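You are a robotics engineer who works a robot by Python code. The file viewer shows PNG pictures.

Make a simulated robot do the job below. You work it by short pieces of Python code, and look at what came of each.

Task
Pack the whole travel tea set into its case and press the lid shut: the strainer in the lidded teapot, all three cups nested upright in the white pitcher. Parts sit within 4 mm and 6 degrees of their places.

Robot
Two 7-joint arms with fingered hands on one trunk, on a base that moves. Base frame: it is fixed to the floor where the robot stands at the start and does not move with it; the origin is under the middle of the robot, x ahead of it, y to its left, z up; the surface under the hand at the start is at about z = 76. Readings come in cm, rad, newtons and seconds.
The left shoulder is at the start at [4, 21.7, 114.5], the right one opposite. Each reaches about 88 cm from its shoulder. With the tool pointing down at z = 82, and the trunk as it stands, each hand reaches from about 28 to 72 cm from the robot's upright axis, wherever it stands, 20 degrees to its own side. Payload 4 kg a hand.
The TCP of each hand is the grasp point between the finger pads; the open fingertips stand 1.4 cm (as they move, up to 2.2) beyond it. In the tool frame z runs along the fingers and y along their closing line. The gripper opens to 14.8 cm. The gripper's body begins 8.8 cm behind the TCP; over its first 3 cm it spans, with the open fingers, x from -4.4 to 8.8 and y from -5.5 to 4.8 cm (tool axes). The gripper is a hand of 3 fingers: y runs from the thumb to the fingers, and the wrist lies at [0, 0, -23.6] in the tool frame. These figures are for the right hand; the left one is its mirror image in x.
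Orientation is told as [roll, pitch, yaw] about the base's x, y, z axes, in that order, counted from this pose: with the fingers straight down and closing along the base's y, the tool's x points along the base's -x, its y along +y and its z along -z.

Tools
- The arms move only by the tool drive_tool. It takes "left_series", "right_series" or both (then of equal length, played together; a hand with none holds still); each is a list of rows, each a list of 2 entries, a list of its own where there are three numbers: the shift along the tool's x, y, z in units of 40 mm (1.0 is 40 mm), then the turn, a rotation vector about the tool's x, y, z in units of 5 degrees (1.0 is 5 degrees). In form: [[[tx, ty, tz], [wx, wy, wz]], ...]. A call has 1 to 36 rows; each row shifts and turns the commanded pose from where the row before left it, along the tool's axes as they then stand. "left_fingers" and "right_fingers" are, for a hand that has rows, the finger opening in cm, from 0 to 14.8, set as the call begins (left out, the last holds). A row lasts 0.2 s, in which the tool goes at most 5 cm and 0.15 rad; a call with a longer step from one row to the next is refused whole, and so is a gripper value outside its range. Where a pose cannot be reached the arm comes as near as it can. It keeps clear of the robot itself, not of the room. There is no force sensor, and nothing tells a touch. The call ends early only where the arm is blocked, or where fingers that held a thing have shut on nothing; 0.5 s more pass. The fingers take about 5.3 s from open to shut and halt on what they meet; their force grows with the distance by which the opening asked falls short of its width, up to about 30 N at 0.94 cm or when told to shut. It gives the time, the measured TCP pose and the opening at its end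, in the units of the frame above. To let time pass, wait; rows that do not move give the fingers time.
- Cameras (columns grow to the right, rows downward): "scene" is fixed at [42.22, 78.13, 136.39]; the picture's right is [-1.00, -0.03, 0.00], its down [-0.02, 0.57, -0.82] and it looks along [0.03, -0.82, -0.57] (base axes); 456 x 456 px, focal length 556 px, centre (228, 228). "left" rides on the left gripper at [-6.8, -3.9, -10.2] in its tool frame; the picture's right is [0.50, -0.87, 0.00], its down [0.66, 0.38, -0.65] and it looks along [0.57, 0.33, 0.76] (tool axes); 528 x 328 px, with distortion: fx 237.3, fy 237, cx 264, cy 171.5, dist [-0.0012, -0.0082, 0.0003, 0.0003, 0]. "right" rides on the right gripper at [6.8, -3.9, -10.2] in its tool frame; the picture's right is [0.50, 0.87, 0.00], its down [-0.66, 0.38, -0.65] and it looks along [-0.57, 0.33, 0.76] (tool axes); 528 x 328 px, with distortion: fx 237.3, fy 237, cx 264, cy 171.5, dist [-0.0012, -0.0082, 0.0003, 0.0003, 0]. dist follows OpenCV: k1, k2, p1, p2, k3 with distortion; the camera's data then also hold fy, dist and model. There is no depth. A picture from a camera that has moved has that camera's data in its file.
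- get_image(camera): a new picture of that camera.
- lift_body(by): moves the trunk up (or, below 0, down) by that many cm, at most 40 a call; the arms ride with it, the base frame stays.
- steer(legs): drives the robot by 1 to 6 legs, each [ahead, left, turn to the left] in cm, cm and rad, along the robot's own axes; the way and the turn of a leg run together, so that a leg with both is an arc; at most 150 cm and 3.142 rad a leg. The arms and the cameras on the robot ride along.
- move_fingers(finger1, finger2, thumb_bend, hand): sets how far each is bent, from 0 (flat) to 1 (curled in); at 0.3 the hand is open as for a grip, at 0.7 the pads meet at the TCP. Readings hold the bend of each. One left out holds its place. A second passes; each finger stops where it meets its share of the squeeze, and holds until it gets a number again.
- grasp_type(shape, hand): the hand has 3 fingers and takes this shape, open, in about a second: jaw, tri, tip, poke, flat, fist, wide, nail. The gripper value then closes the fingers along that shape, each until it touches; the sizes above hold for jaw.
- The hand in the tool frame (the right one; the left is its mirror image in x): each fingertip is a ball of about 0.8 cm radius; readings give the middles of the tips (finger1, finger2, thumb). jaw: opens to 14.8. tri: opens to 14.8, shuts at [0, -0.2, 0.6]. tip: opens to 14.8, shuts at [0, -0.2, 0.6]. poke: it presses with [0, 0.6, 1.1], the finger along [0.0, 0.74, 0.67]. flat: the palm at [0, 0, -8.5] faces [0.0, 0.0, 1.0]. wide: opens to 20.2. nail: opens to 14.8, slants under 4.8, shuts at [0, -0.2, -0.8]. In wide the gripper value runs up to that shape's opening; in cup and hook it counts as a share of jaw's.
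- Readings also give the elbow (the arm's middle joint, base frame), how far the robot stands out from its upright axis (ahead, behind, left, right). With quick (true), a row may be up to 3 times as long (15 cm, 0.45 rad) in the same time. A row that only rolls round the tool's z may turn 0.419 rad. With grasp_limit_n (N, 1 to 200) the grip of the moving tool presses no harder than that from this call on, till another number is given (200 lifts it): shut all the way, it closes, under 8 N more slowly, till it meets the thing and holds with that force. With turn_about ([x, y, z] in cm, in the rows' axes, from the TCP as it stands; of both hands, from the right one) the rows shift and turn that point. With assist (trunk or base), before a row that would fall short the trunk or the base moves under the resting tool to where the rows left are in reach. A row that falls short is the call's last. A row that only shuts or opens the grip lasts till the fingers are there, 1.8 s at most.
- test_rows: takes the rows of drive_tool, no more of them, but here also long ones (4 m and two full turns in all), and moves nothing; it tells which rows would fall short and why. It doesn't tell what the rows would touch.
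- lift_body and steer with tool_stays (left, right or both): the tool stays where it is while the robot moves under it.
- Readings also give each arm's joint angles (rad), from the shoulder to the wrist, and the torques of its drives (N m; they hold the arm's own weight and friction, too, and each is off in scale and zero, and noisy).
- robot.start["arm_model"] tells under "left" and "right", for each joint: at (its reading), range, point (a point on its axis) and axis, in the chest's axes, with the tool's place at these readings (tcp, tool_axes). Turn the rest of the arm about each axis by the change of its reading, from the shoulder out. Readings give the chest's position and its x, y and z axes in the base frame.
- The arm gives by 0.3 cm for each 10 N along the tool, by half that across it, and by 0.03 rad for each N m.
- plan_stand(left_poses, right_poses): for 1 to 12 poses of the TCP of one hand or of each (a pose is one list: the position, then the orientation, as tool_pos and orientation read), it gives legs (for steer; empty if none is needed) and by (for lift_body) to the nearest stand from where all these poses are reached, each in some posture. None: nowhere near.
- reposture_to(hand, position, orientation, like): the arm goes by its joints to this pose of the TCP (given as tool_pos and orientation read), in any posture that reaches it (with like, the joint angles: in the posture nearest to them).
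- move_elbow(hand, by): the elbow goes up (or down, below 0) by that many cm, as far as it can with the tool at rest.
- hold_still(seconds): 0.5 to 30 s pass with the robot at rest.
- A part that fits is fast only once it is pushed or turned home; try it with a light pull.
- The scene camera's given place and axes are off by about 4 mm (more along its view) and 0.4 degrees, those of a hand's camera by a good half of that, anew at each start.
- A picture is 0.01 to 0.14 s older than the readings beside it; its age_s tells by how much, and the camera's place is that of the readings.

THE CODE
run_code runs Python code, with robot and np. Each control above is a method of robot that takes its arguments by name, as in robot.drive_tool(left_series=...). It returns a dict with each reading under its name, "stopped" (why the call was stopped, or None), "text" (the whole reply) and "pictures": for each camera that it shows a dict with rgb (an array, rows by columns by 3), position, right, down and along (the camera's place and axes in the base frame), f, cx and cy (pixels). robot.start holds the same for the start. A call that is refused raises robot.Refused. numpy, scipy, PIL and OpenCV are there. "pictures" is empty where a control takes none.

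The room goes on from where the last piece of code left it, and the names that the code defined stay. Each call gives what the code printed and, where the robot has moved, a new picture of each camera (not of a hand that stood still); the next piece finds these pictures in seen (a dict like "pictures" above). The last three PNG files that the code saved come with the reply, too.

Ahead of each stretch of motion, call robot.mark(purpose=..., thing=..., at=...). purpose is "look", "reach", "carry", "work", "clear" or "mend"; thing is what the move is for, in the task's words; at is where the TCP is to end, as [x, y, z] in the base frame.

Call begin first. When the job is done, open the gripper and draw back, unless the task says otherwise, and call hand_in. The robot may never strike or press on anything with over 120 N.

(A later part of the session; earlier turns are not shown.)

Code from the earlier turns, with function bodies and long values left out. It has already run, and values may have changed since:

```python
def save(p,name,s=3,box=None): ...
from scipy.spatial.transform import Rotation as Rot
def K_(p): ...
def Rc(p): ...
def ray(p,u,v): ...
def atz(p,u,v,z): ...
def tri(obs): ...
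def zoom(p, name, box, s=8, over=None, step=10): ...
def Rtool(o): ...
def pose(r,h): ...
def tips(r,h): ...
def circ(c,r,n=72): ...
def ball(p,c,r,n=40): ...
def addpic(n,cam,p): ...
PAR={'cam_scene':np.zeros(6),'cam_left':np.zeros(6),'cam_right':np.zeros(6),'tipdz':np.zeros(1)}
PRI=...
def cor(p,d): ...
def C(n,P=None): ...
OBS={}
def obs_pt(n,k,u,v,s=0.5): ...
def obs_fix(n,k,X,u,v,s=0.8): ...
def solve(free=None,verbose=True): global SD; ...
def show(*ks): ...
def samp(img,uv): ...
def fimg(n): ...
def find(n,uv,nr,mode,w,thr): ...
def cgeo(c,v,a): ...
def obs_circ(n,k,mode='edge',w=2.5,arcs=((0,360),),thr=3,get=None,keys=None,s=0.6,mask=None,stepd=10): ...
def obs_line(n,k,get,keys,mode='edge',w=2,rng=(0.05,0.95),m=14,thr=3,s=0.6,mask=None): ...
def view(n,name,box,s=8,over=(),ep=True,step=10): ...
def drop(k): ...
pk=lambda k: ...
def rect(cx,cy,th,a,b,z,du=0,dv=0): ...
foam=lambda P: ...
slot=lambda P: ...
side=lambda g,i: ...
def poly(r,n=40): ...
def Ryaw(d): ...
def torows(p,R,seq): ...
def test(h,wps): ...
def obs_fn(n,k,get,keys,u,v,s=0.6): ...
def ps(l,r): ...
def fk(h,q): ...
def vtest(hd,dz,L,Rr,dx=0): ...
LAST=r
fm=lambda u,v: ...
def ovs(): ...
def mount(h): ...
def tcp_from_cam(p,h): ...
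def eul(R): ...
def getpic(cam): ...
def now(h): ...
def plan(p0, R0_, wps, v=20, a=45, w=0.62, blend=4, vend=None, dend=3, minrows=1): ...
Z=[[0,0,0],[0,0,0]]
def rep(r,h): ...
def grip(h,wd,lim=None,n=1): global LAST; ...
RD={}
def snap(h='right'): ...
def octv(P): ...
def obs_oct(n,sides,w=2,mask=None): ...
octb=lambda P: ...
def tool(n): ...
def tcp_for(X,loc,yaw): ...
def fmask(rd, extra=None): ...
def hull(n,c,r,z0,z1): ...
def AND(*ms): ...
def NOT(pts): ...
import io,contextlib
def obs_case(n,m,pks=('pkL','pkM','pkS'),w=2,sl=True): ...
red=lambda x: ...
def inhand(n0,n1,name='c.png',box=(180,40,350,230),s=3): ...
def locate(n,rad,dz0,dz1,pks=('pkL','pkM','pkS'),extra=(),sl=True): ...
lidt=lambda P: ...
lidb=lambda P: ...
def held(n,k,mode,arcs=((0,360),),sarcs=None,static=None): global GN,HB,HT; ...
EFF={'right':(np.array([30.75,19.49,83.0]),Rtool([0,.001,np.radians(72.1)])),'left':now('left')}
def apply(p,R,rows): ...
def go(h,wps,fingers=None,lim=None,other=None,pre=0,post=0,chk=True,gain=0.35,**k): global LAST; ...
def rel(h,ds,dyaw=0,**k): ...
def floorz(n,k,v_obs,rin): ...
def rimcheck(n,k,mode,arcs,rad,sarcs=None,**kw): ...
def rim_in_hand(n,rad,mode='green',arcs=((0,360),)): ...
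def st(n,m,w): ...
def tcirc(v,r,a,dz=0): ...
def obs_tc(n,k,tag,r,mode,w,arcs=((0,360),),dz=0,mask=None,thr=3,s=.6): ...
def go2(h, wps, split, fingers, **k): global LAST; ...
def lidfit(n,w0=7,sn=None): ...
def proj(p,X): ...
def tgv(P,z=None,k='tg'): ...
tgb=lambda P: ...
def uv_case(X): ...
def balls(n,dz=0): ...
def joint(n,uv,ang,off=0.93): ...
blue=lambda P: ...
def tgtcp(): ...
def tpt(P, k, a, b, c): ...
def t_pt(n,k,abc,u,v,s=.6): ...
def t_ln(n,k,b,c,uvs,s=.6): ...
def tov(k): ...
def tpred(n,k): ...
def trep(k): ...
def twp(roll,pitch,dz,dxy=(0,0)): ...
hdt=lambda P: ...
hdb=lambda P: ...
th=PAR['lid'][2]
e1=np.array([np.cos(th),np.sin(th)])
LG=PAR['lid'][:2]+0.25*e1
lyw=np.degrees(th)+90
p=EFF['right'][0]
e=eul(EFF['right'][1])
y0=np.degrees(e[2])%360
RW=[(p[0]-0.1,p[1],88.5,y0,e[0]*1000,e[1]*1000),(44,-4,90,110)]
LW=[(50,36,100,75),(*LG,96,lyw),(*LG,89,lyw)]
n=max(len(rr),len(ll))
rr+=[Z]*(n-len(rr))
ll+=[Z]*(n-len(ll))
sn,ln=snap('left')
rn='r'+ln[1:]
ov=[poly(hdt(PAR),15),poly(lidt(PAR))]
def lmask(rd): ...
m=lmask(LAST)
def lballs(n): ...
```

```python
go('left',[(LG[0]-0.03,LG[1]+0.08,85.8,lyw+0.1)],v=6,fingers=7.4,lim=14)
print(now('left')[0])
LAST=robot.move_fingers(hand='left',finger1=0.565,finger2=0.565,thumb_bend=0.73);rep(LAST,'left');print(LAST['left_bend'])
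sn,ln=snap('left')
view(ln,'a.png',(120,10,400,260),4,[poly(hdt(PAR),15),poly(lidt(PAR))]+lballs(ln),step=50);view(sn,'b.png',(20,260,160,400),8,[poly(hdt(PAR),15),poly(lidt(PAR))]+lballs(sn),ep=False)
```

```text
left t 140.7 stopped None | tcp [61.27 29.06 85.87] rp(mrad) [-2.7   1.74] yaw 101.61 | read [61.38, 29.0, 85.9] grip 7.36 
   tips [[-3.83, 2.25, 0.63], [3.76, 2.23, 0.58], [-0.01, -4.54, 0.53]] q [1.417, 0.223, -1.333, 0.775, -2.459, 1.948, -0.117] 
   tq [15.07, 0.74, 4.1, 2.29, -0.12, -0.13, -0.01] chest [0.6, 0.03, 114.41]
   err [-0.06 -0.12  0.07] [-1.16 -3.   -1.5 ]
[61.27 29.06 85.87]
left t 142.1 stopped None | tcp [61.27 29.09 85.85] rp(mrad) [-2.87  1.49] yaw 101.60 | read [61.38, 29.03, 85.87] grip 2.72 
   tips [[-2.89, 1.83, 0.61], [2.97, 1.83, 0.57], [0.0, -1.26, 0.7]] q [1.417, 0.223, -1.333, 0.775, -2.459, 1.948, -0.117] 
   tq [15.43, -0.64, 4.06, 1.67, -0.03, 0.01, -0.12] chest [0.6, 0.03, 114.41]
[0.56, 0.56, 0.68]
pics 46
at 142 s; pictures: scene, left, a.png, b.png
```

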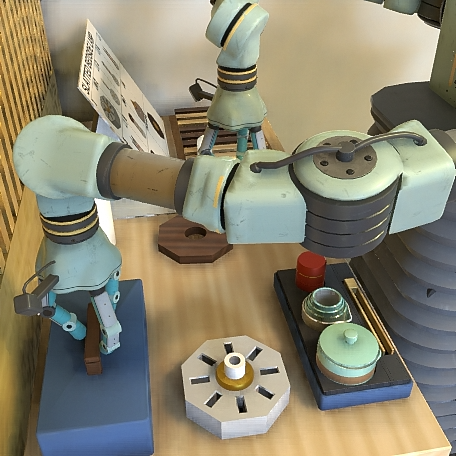

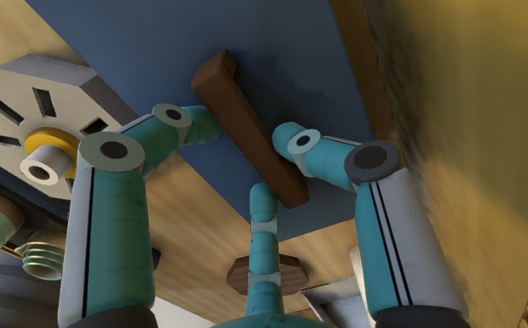

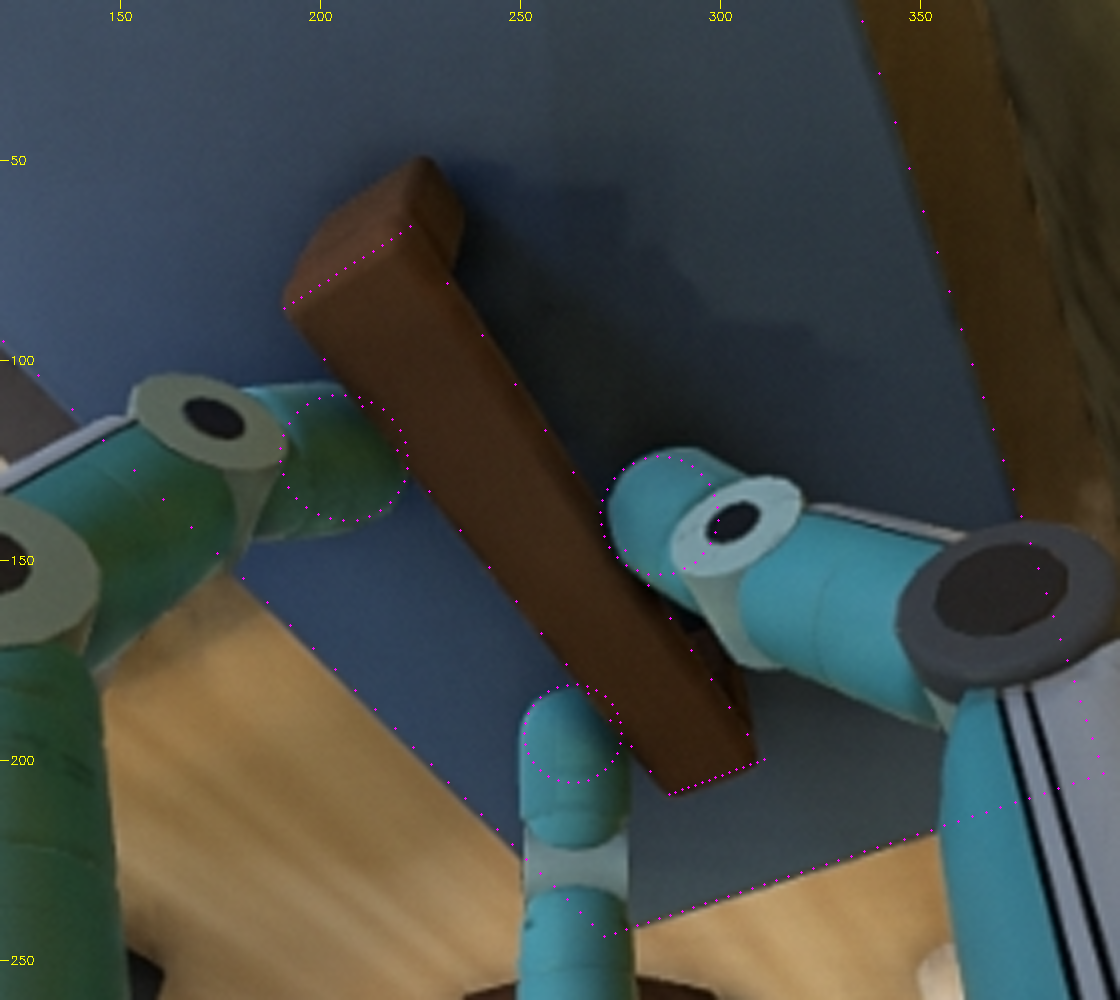

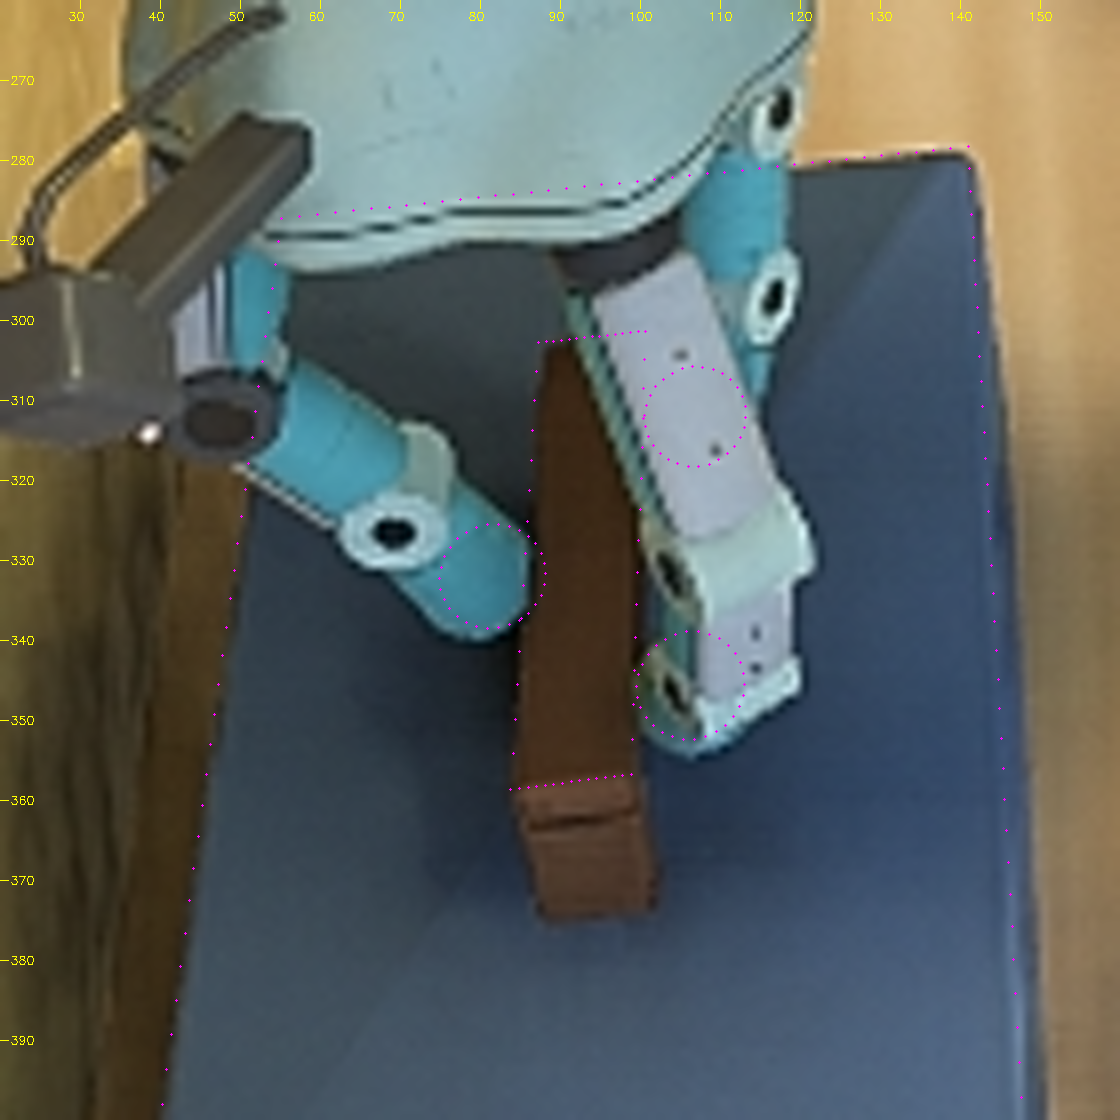

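```python
def lpt(P,k,a,b,z,hw=None,hl=None):
    v=P[k];return v[:3]+Rot.from_euler('xyz',v[3:]).as_matrix()@[a*(hw or PAR['lid'][3]),b*(hl or PAR['lid'][4]),z]
CO=((-1,-1),(1,-1),(1,1),(-1,1));HL=PAR['lid'][5]-PAR['tz'][0];TZ=PAR['tz'][0]
def lrect(k,z,hw=None,hl=None): return lambda P:np.array([lpt(P,k,a,b,z,hw,hl) for a,b in CO])
def lid_left(n,k,w):
    m=lmask(RD[int(n[1:])])
    with contextlib.redirect_stdout(io.StringIO()):
        obs_line(n,k+'hd3',side(lrect(k,85.55-TZ,.87,4.85),3),[k],w=w,mask=m,m=12);obs_line(n,k+'hd0',side(lrect(k,85.55-TZ,.87,4.85),0),[k],w=w,mask=m,m=4,rng=(.2,.8));obs_line(n,k+'hd1',side(lrect(k,84.85-TZ,.87,4.85),1),[k],w=w,mask=m,m=8,rng=(.25,.8))
        for i in(0,1,3): obs_line(n,k+'t%d'%i,side(lrect(k,HL),i),[k],w=w,mask=m,m=20)
def lov(k): return [poly(lrect(k,HL)(PAR)),poly(lrect(k,0)(PAR)),poly(lrect(k,85.55-TZ,.87,4.85)(PAR),12)]+[np.linspace(lpt(PAR,k,a,b,0),lpt(PAR,k,a,b,HL),12) for a,b in CO]
def lid_inhand(n,k):
    p,R=tool(n);return R.T@(PAR[k][:3]-p),R.T@Rot.from_euler('xyz',PAR[k][3:]).as_matrix()
def lpred(n,k):
    p,R=tool(n);PAR[k]=np.r_[p+R@LL,Rot.from_matrix(R@LR).as_euler('xyz')];PRI[k]=(PAR[k].copy(),np.array([1,1,1,.1,.1,.1]))
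PAR['L0']=np.r_[PAR['lid'][:2],TZ,0,0,PAR['lid'][2]];PRI['L0']=(PAR['L0'].copy(),np.array([.3,.3,.03,.003,.003,.02]))
for w in(4,2): lid_left('l46','L0',w);solve(['L0'])
print(PAR['L0'][:3],np.degrees(PAR['L0'][3:]));LL,LR=lid_inhand('l46','L0');print(LL)
robot.mark(purpose='carry',thing='case lid',at=[29.3,19.85,88.8])
rel('left',[(0,0,2)],v=6)
sn,ln=snap('left');lpred(ln,'L1')
for w in(7,4,2): lid_left(ln,'L1',w);solve(['L1'])
print(PAR['L1'][:3],np.degrees(PAR['L1'][3:]),lid_inhand(ln,'L1')[0])
view(ln,'a.png',(0,0,420,260),3,lov('L1'),step=50);view(sn,'b.png',(15,255,165,456),6,lov('L1'))
```

```text
poor: {('l46', 'L0hd1'): 1.7, ('l46', 'L0t1'): 1.7}
poor: {('l46', 'L0hd1'): 1.8}
[61.09 28.96 76.04] [ 0.    0.04 11.57]
[0.08 0.24 9.8 ]
left t 143.2 stopped None | tcp [61.26 28.99 87.92] rp(mrad) [-4.61  0.62] yaw 101.57 | read [61.4, 29.1, 87.93] grip 2.58 
   tips [[-2.91, 2.07, 0.54], [2.89, 2.01, 0.65], [0.04, -0.85, 0.49]] q [1.452, 0.23, -1.344, 0.787, -2.45, 1.983, -0.126] 
   tq [16.36, 0.39, 4.04, 1.44, 0.0, 0.03, -0.1] chest [0.61, 0.04, 114.41]
   err [-0.06 -0.14  0.09] [ 0.73 -3.6  -1.63]
pics 47
poor: {('l47', 'L1t0'): 5.0, ('l47', 'L1t1'): 5.8, ('l47', 'L1t3'): 4.3}
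poor: {('l47', 'L1t1'): 1.6, ('l47', 'L1hd1'): 2.7}
poor: {('l47', 'L1t1'): 1.4, ('l47', 'L1hd1'): 2.7}
[61.34 29.07 78.24] [ 0.11 -3.92 12.09] [-0.06 -0.05  9.67]
at 143 s; pictures: scene, left, a.png, b.png
```

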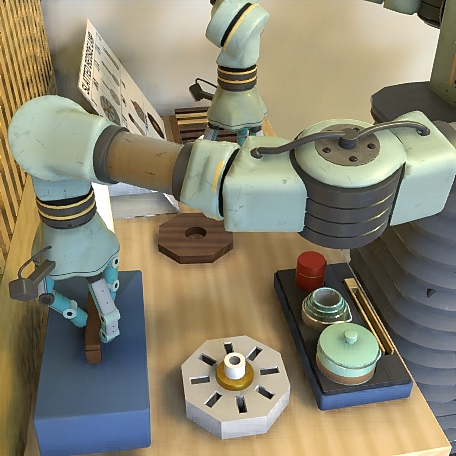

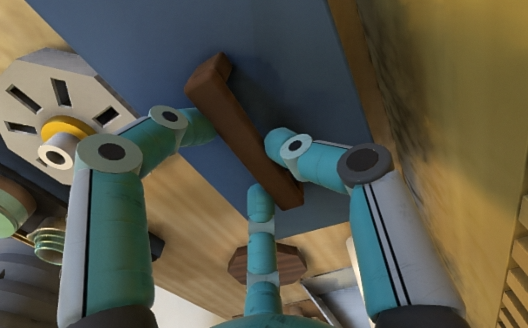

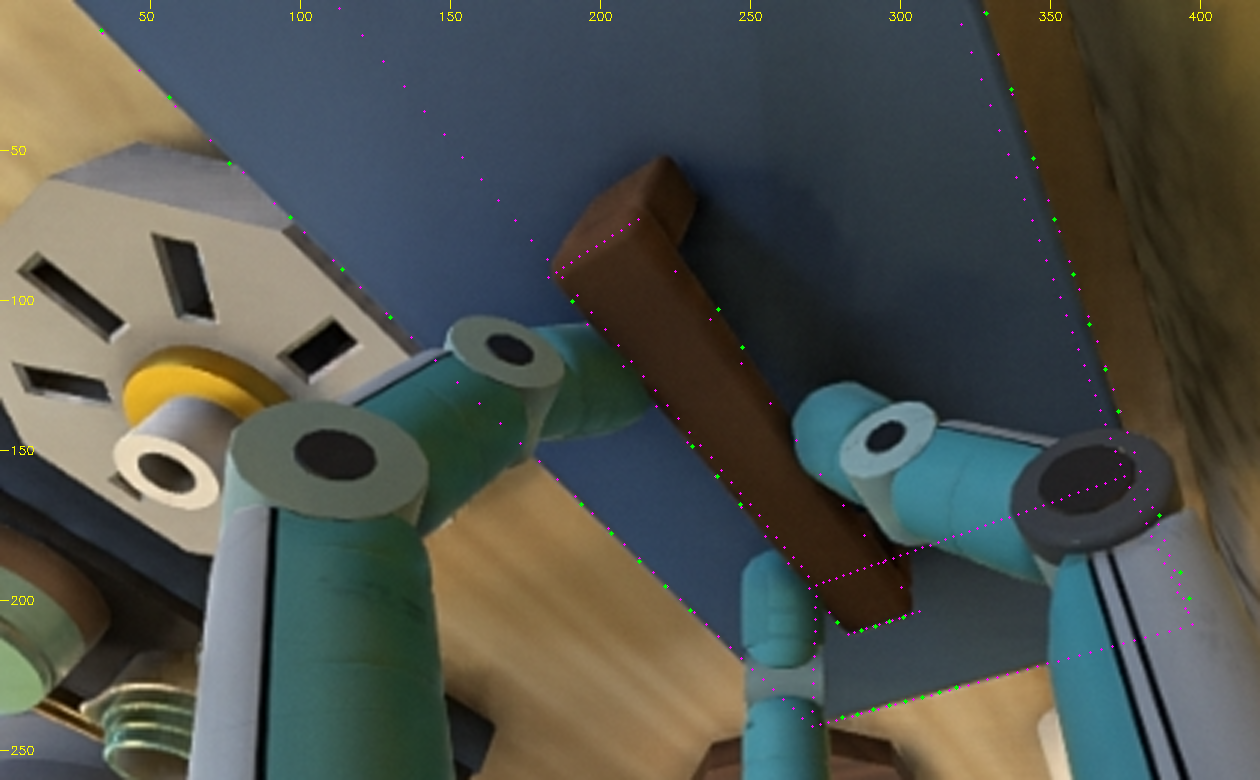

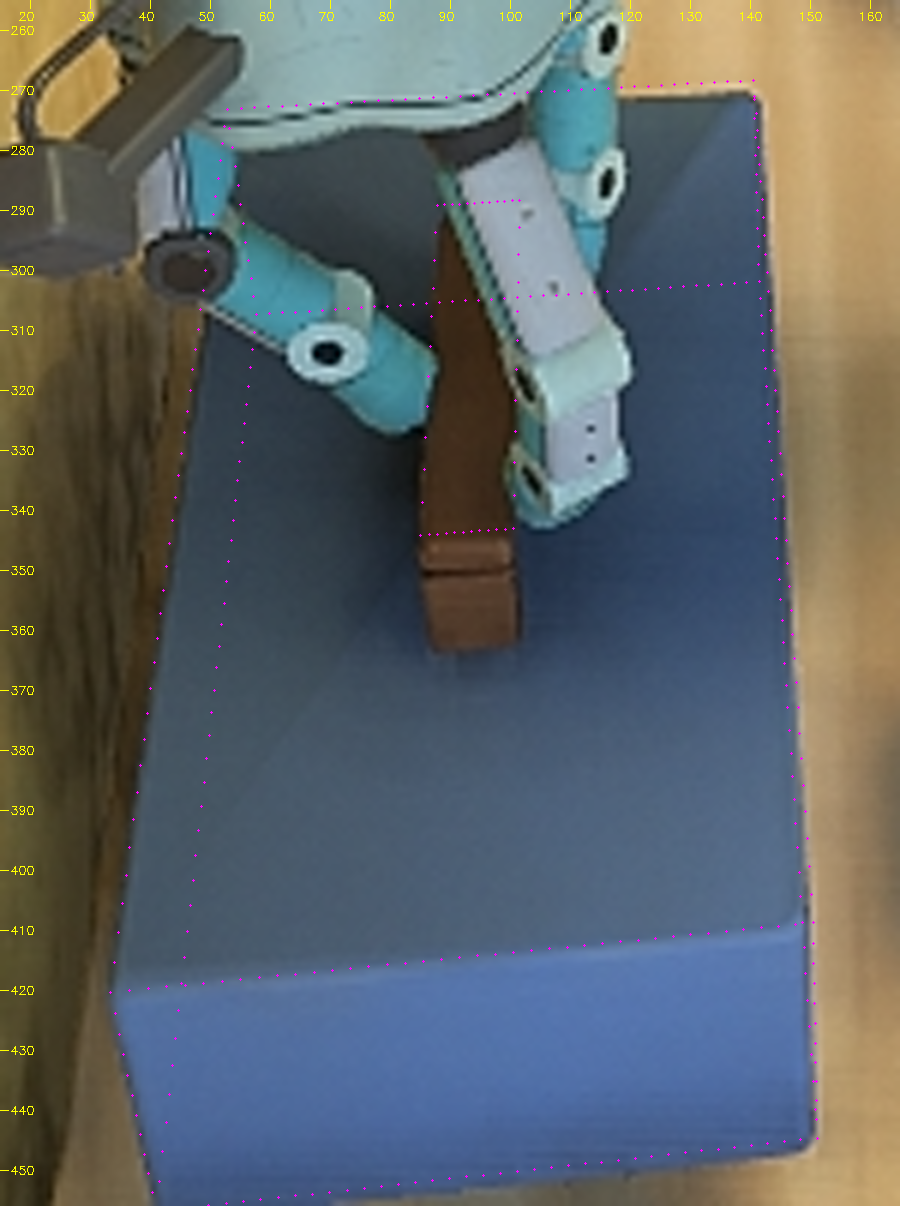

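```python
def vert(k,i): return lambda P:(lpt(P,k,*CO[i],0),lpt(P,k,*CO[i],HL))
for w in(3,2):
    obs_line('s47','L1b2',side(lrect('L1',0),2),['L1'],w=w,rng=(.2,.9));obs_line('s47','L1t1',side(lrect('L1',HL),1),['L1'],w=w,rng=(.35,.95));obs_line('s47','L1t0',side(lrect('L1',HL),0),['L1'],w=w,rng=(.05,.22),m=6)
    OBS.pop(('l47','L1hd1'),None);solve(['L1','pic_l47'])
print(PAR['L1'][:3],np.degrees(PAR['L1'][3:]));LL,LR=lid_inhand('l47','L1')
def lwp(z,dxy=(0,0),dyaw=0,tilt=(0,0)):
    want=Rot.from_euler('xyz',[*np.radians(tilt),PAR['case'][2]+np.radians(dyaw)]).as_matrix();Rw=want@LR.T;e=eul(Rw);T=np.r_[PAR['case'][:2]+dxy,z]-Rw@LL
    return (*T,np.degrees(e[2]),e[0]*1000,e[1]*1000)
p=EFF['left'][0];W=[(p[0]-0.3,p[1],96.3,lyw),lwp(86.6),lwp(83.6)];print(np.array(W))
go('left',W,v=16,a=30,blend=[(3,5),(3,1.5)],vend=4,dend=1)
def snap3():
    sn,ln=snap('left');rn='r'+ln[1:];addpic(rn,'right',getpic('right'));return sn,ln,rn
sn,ln,rn=snap3();lpred(ln,'L2')
for w in(6,4,2): lid_left(ln,'L2',w);OBS.pop((ln,'L2hd1'),None);solve(['L2'])
def lrep(k): print('lid uv',uv_case(PAR[k][:3]),'z',PAR[k][2].round(2),'tilt',np.degrees(PAR[k][3:5]),'dyaw',np.degrees(PAR[k][5]-PAR['case'][2]).round(2),'corner z',lrect(k,0)(PAR)[:,2])
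lrep('L2');print(LL,lid_inhand(ln,'L2')[0])
def lviews(k):
    ov=lov(k)+[poly(blue(PAR))]
    view(ln,'a.png',(0,0,420,260),3,lov(k),step=50);view(sn,'b.png',(255,190,456,420),6,ov);view(rn,'c.png',(135,160,320,328),7,ov)
lviews('L2')
```

```text
poor: {('l47', 'L1hd0'): 1.4, ('l47', 'L1t1'): 1.6}
poor: {('l47', 'L1hd0'): 1.4, ('l47', 'L1t1'): 1.6}
[61.2  29.26 78.12] [ 0.22 -3.65 11.84]
Traceback (most recent call last):
  File "code71", line 10, in <module>
    p=EFF['left'][0];W=[(p[0]-0.3,p[1],96.3,lyw),lwp(86.6),lwp(83.6)];print(np.array(W))
                                                                            ~~~~~~~~^^^
ValueError: setting an array element with a sequence. The requested array has an inhomogeneous shape after 1 dimensions. The detected shape was (3,) + inhomogeneous part.
at 143 s; pictures: none, as the robot has not moved
```

```python
print(np.array(W[1:]))
go('left',W,v=16,a=30,blend=[(3,5),(3,1.5)],vend=4,dend=1)
def snap3():
    sn,ln=snap('left');rn='r'+ln[1:];addpic(rn,'right',getpic('right'));return sn,ln,rn
sn,ln,rn=snap3();lpred(ln,'L2')
for w in(6,4,2): lid_left(ln,'L2',w);OBS.pop((ln,'L2hd1'),None);solve(['L2'])
def lrep(k): print('lid uv',uv_case(PAR[k][:3]),'z',PAR[k][2].round(2),'tilt',np.degrees(PAR[k][3:5]),'dyaw',np.degrees(PAR[k][5]-PAR['case'][2]).round(2),'corner z',lrect(k,0)(PAR)[:,2])
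lrep('L2');print(LL,lid_inhand(ln,'L2')[0])
def lviews(k):
    ov=lov(k)+[poly(blue(PAR))]
    view(ln,'a.png',(0,0,420,260),3,lov(k),step=50);view(sn,'b.png',(255,190,456,420),6,ov);view(rn,'c.png',(135,160,320,328),7,ov)
lviews('L2')
```

```text
[[ 29.61  19.82  96.26 101.81  59.29   1.73]
 [ 29.61  19.82  93.26 101.81  59.29   1.73]]
left t 147.9 stopped None | tcp [29.45 19.81 93.29] rp(mrad) [57.5 -1.9] yaw 101.57 | read [29.53, 19.61, 93.24] grip 2.58 
   tips [[-2.91, 2.07, 0.54], [2.89, 2.01, 0.65], [0.02, -0.76, 0.55]] q [1.36, 0.588, -1.213, 2.356, -2.353, 2.36, 0.866] 
   tq [10.32, 0.16, 4.89, -0.6, -0.08, -0.06, -0.1] chest [0.65, 0.05, 114.46]
   err [-0.15 -0.01  0.03] [ 3.92 -1.02 -4.2 ]
pics 48
poor: {('l48', 'L2t1'): 3.5}
poor: {('l48', 'L2t1'): 2.1}
poor: {}
lid uv [-0.05 -0.01] z 83.63 tilt [ 0.48 -0.56] dyaw -0.62 corner z [83.47 83.59 83.8  83.67]
[-0.11 -0.03  9.68] [-0.04 -0.11  9.67]
at 148 s; pictures: scene, left, a.png, b.png, c.png
```

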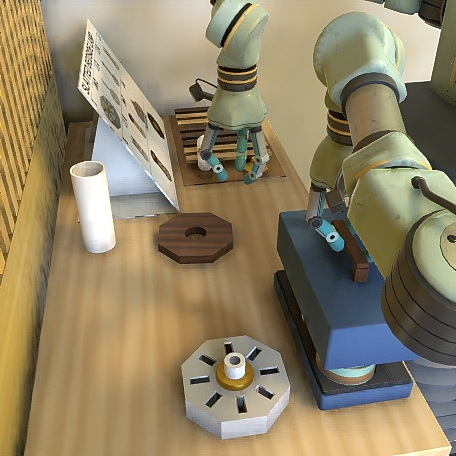

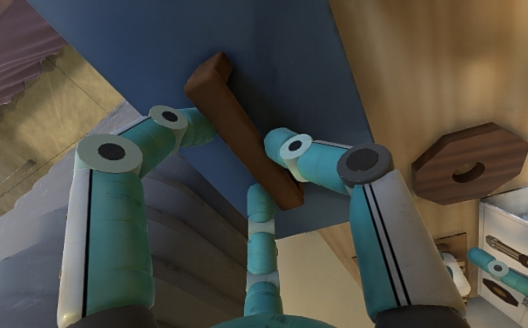

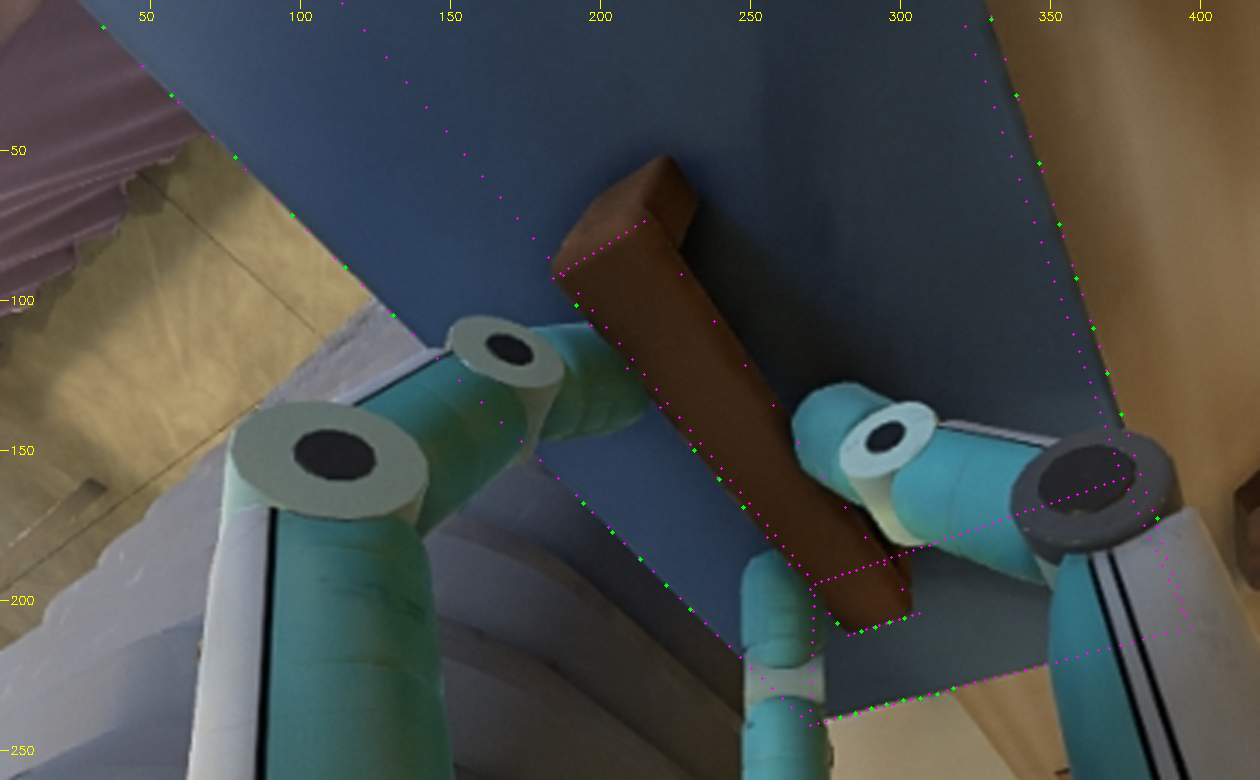

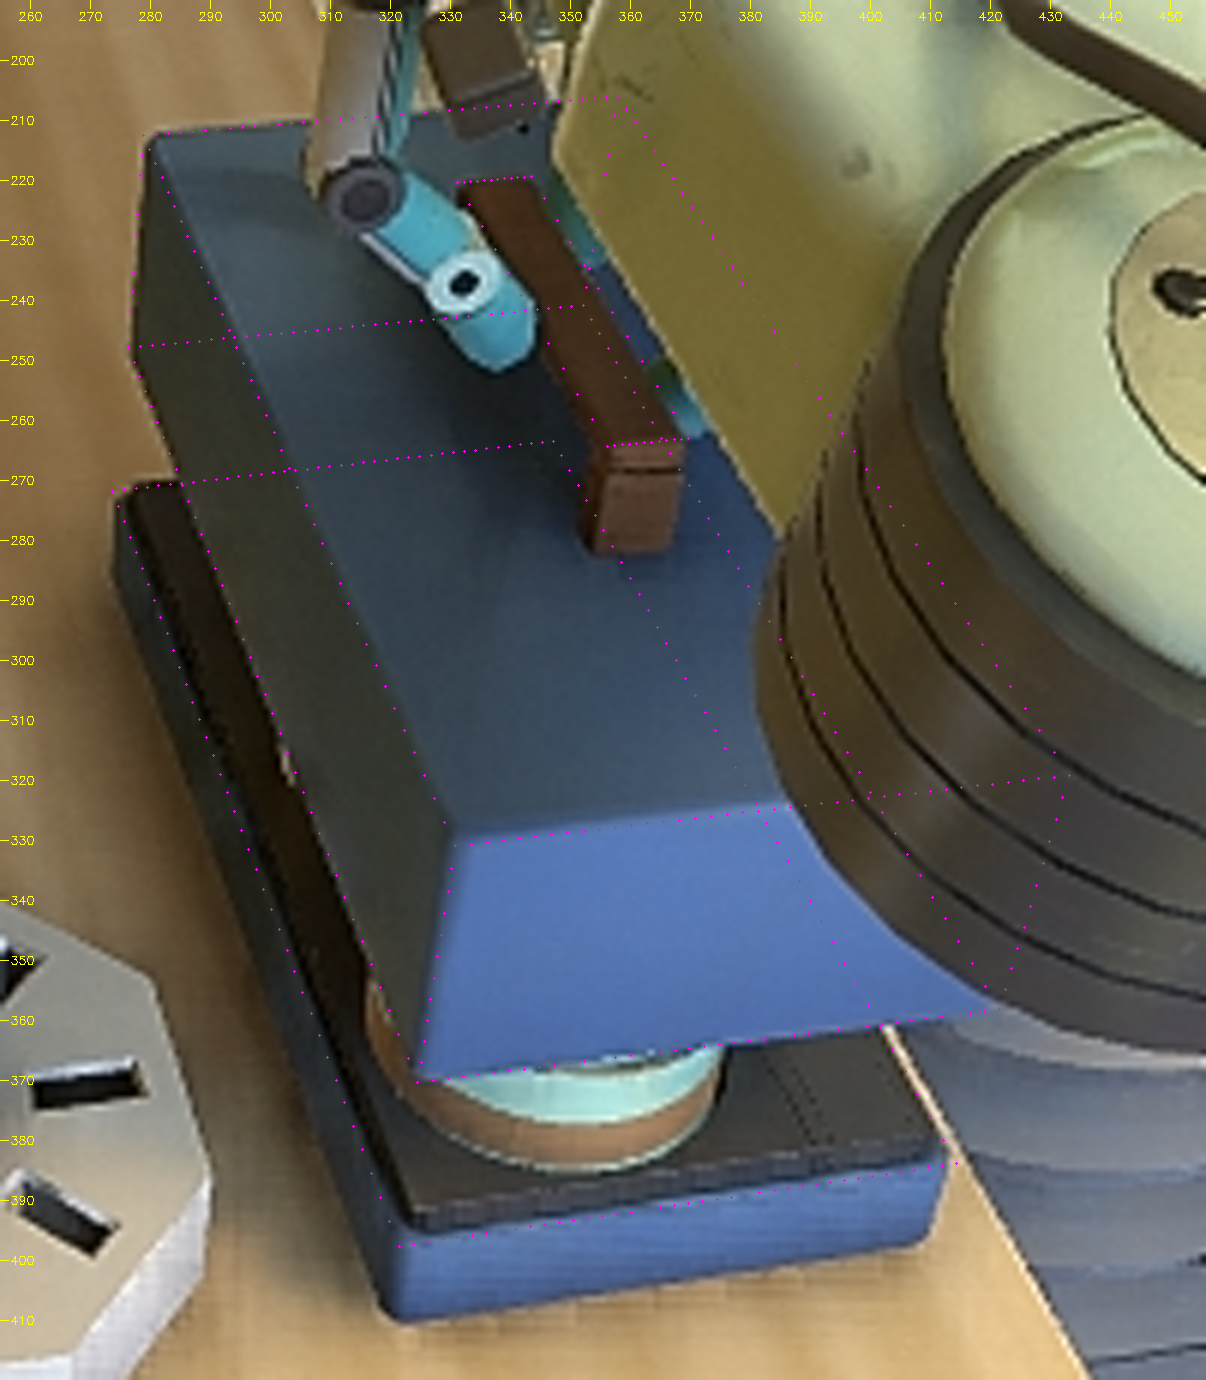

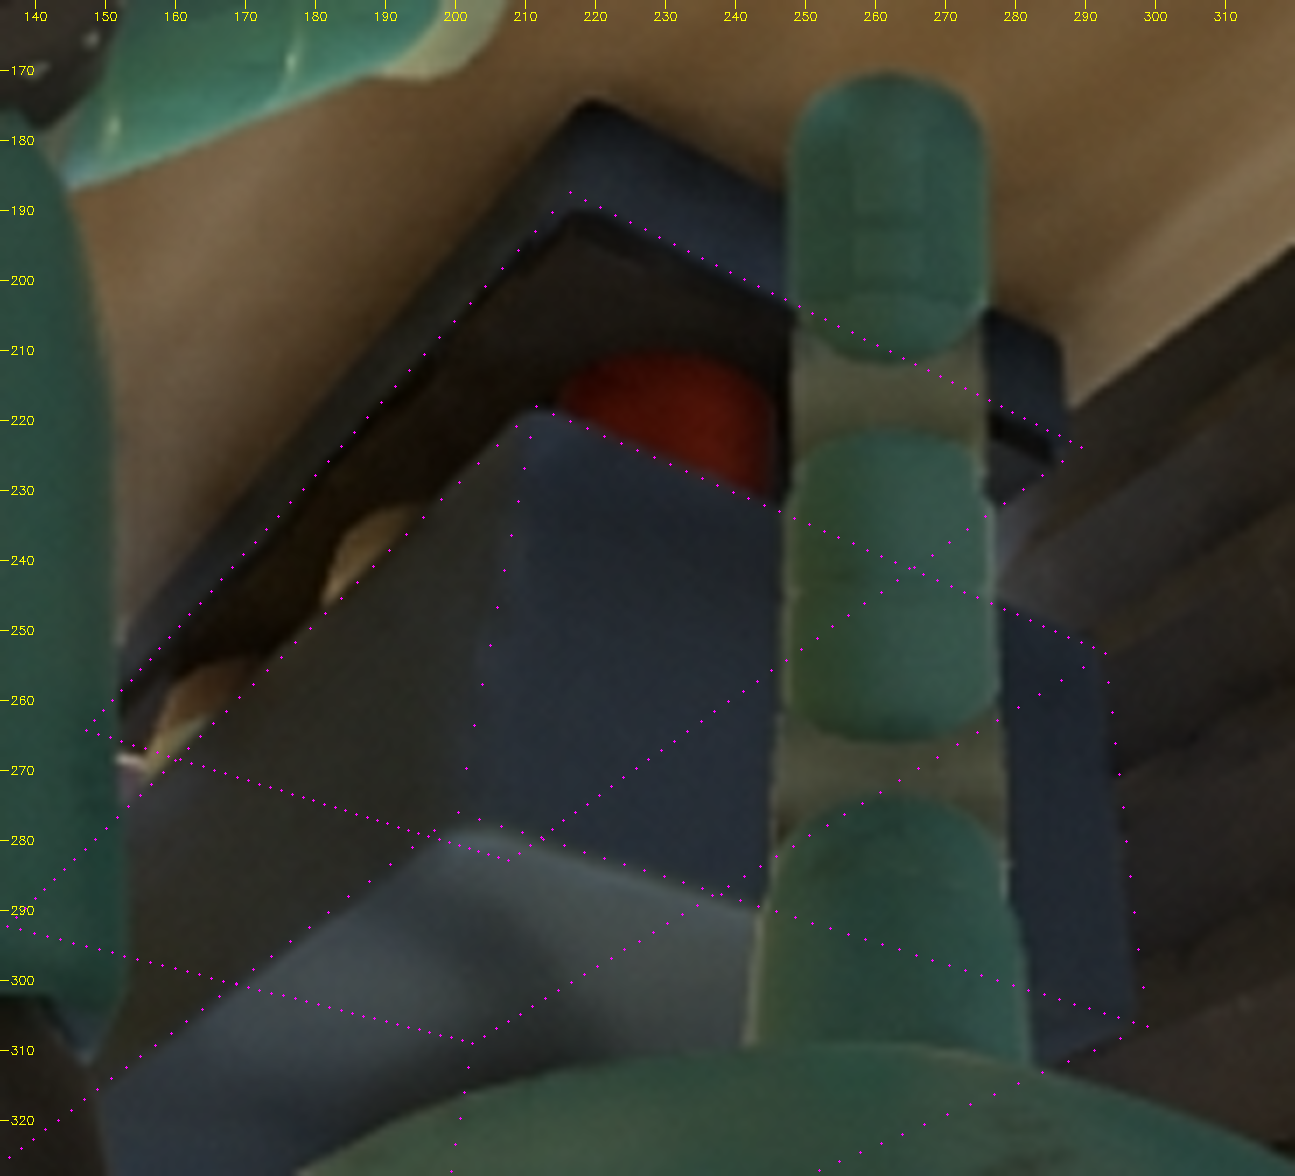

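```python
PAR['cb']=PAR['case'][:3].copy();PRI['cb']=(PAR['cb'].copy(),np.array([.2,.2,.02]))
cbb=lambda P:rect(*P['cb'],PAR['lid'][3],PAR['lid'][4],TZ)
def case_edges(sn,rn,w=2,s=.6):
    m=fmask(RD[int(rn[1:])])
    for i in(1,2): obs_line(sn,'cb%d'%i,side(cbb,i),['cb'],w=w,rng=(.08,.92))
    obs_line(rn,'cb0',side(cbb,0),['cb'],w=w,rng=(.08,.92),mask=m,m=20,s=s);obs_line(rn,'cb1',side(cbb,1),['cb'],w=w,rng=(.05,.92),mask=m,m=20,s=s)
for w in(2.5,1.5):
    case_edges('s48','r48',w);obs_line('r5','cb0',side(cbb,0),['cb'],w=w,rng=(.1,.9),thr=1.5);solve(['cb','pic_r48'])
print('case outer',PAR['cb'][:2],np.degrees(PAR['cb'][2]),uv_case(PAR['cb'][:2]),'foam',PAR['case'][:2],np.degrees(PAR['case'][2]));show('pic_r48')
def lid_all(k,ws=(3,2),low=True):
    m=fmask(RD[int(rn[1:])])
    for w in ws:
        lid_left(ln,k,w);OBS.pop((ln,k+'hd1'),None)
        with contextlib.redirect_stdout(io.StringIO()):
            if low:
                obs_line(sn,k+'b2',side(lrect(k,0),2),[k],w=w*.7,rng=(.1,.8));obs_line(sn,k+'b1',side(lrect(k,0),1),[k],w=w*.7,m=20)
                obs_line(rn,k+'b0',side(lrect(k,0),0),[k],w=w*.7,mask=m,m=20);obs_line(rn,k+'b1',side(lrect(k,0),1),[k],w=w*.7,mask=m,m=20)
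            obs_line(sn,k+'t0',side(lrect(k,HL),0),[k],w=w*.7,rng=(.68,.93),m=6);obs_line(rn,k+'t3',side(lrect(k,HL),3),[k],w=w*.7,mask=m,m=20)
        solve([k,'pic_'+ln])
    lrep(k)
lid_all('L2');LL,LR=lid_inhand('l48','L2');print(tool('l48')[0],EFF['left'][0])
dxy=(PAR['cb'][:2]-PAR['case'][:2])*.5;dyw=np.degrees(PAR['cb'][2]-PAR['case'][2])*.5
assert abs(uv_case(PAR['L2'][:3])).max()<0.3 and abs(dxy).max()<0.1
go('left',[lwp(82.9,dxy,dyw),lwp(79.9,dxy,dyw)],v=4,blend=.3)
sn,ln,rn=snap3();lpred(ln,'L3');case_edges(sn,rn);solve(['pic_'+rn],False);lid_all('L3',(4,3,2));print(LL,lid_inhand(ln,'L3')[0],tool(ln)[0],EFF['left'][0]);lviews('L3')
```

```text
poor: {}
poor: {}
case outer [28.99 19.78] 12.256996536387668 [-0.07 -0.01] foam [29.05 19.8 ] 12.19329142577147
pic_r48 [ 0.03 -0.01  0.01 -0.03 -0.1   0.02] +- [0.03 0.03 0.04 0.06 0.06 0.08]
poor: {}
poor: {}
lid uv [-0.05 -0.07] z 83.53 tilt [ 0.43 -0.55] dyaw -0.67 corner z [83.38 83.5  83.68 83.57]
[29.47 19.8  93.21] [29.55 19.82 93.27]
left t 149.4 stopped None | tcp [29.55 20.   89.52] rp(mrad) [68.61  5.52] yaw 102.11 | read [29.58, 19.82, 89.61] grip 2.58 
   tips [[-2.91, 2.07, 0.54], [2.89, 2.01, 0.65], [0.02, -0.76, 0.55]] q [1.279, 0.614, -1.265, 2.351, -2.419, 2.292, 0.867] 
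   tq [9.96, 1.36, 4.94, 0.67, -0.08, -0.05, -0.06] chest [0.64, 0.07, 114.46]
   err [ 0.01  0.04 -0.06] [ 0.22  2.5  -2.52]
pics 49
poor: {('l49', 'L3t1'): 2.6, ('r49', 'L3b1'): 2.3}
poor: {}
poor: {}
lid uv [-0.04  0.1 ] z 79.83 tilt [-0.05  0.05] dyaw -0.1 corner z [79.84 79.83 79.81 79.82]
[-0.   -0.09  9.69] [-0.05 -0.1   9.68] [29.54 20.01 89.49] [29.55 19.98 89.56]
at 149 s; pictures: scene, left, a.png, b.png, c.png
```

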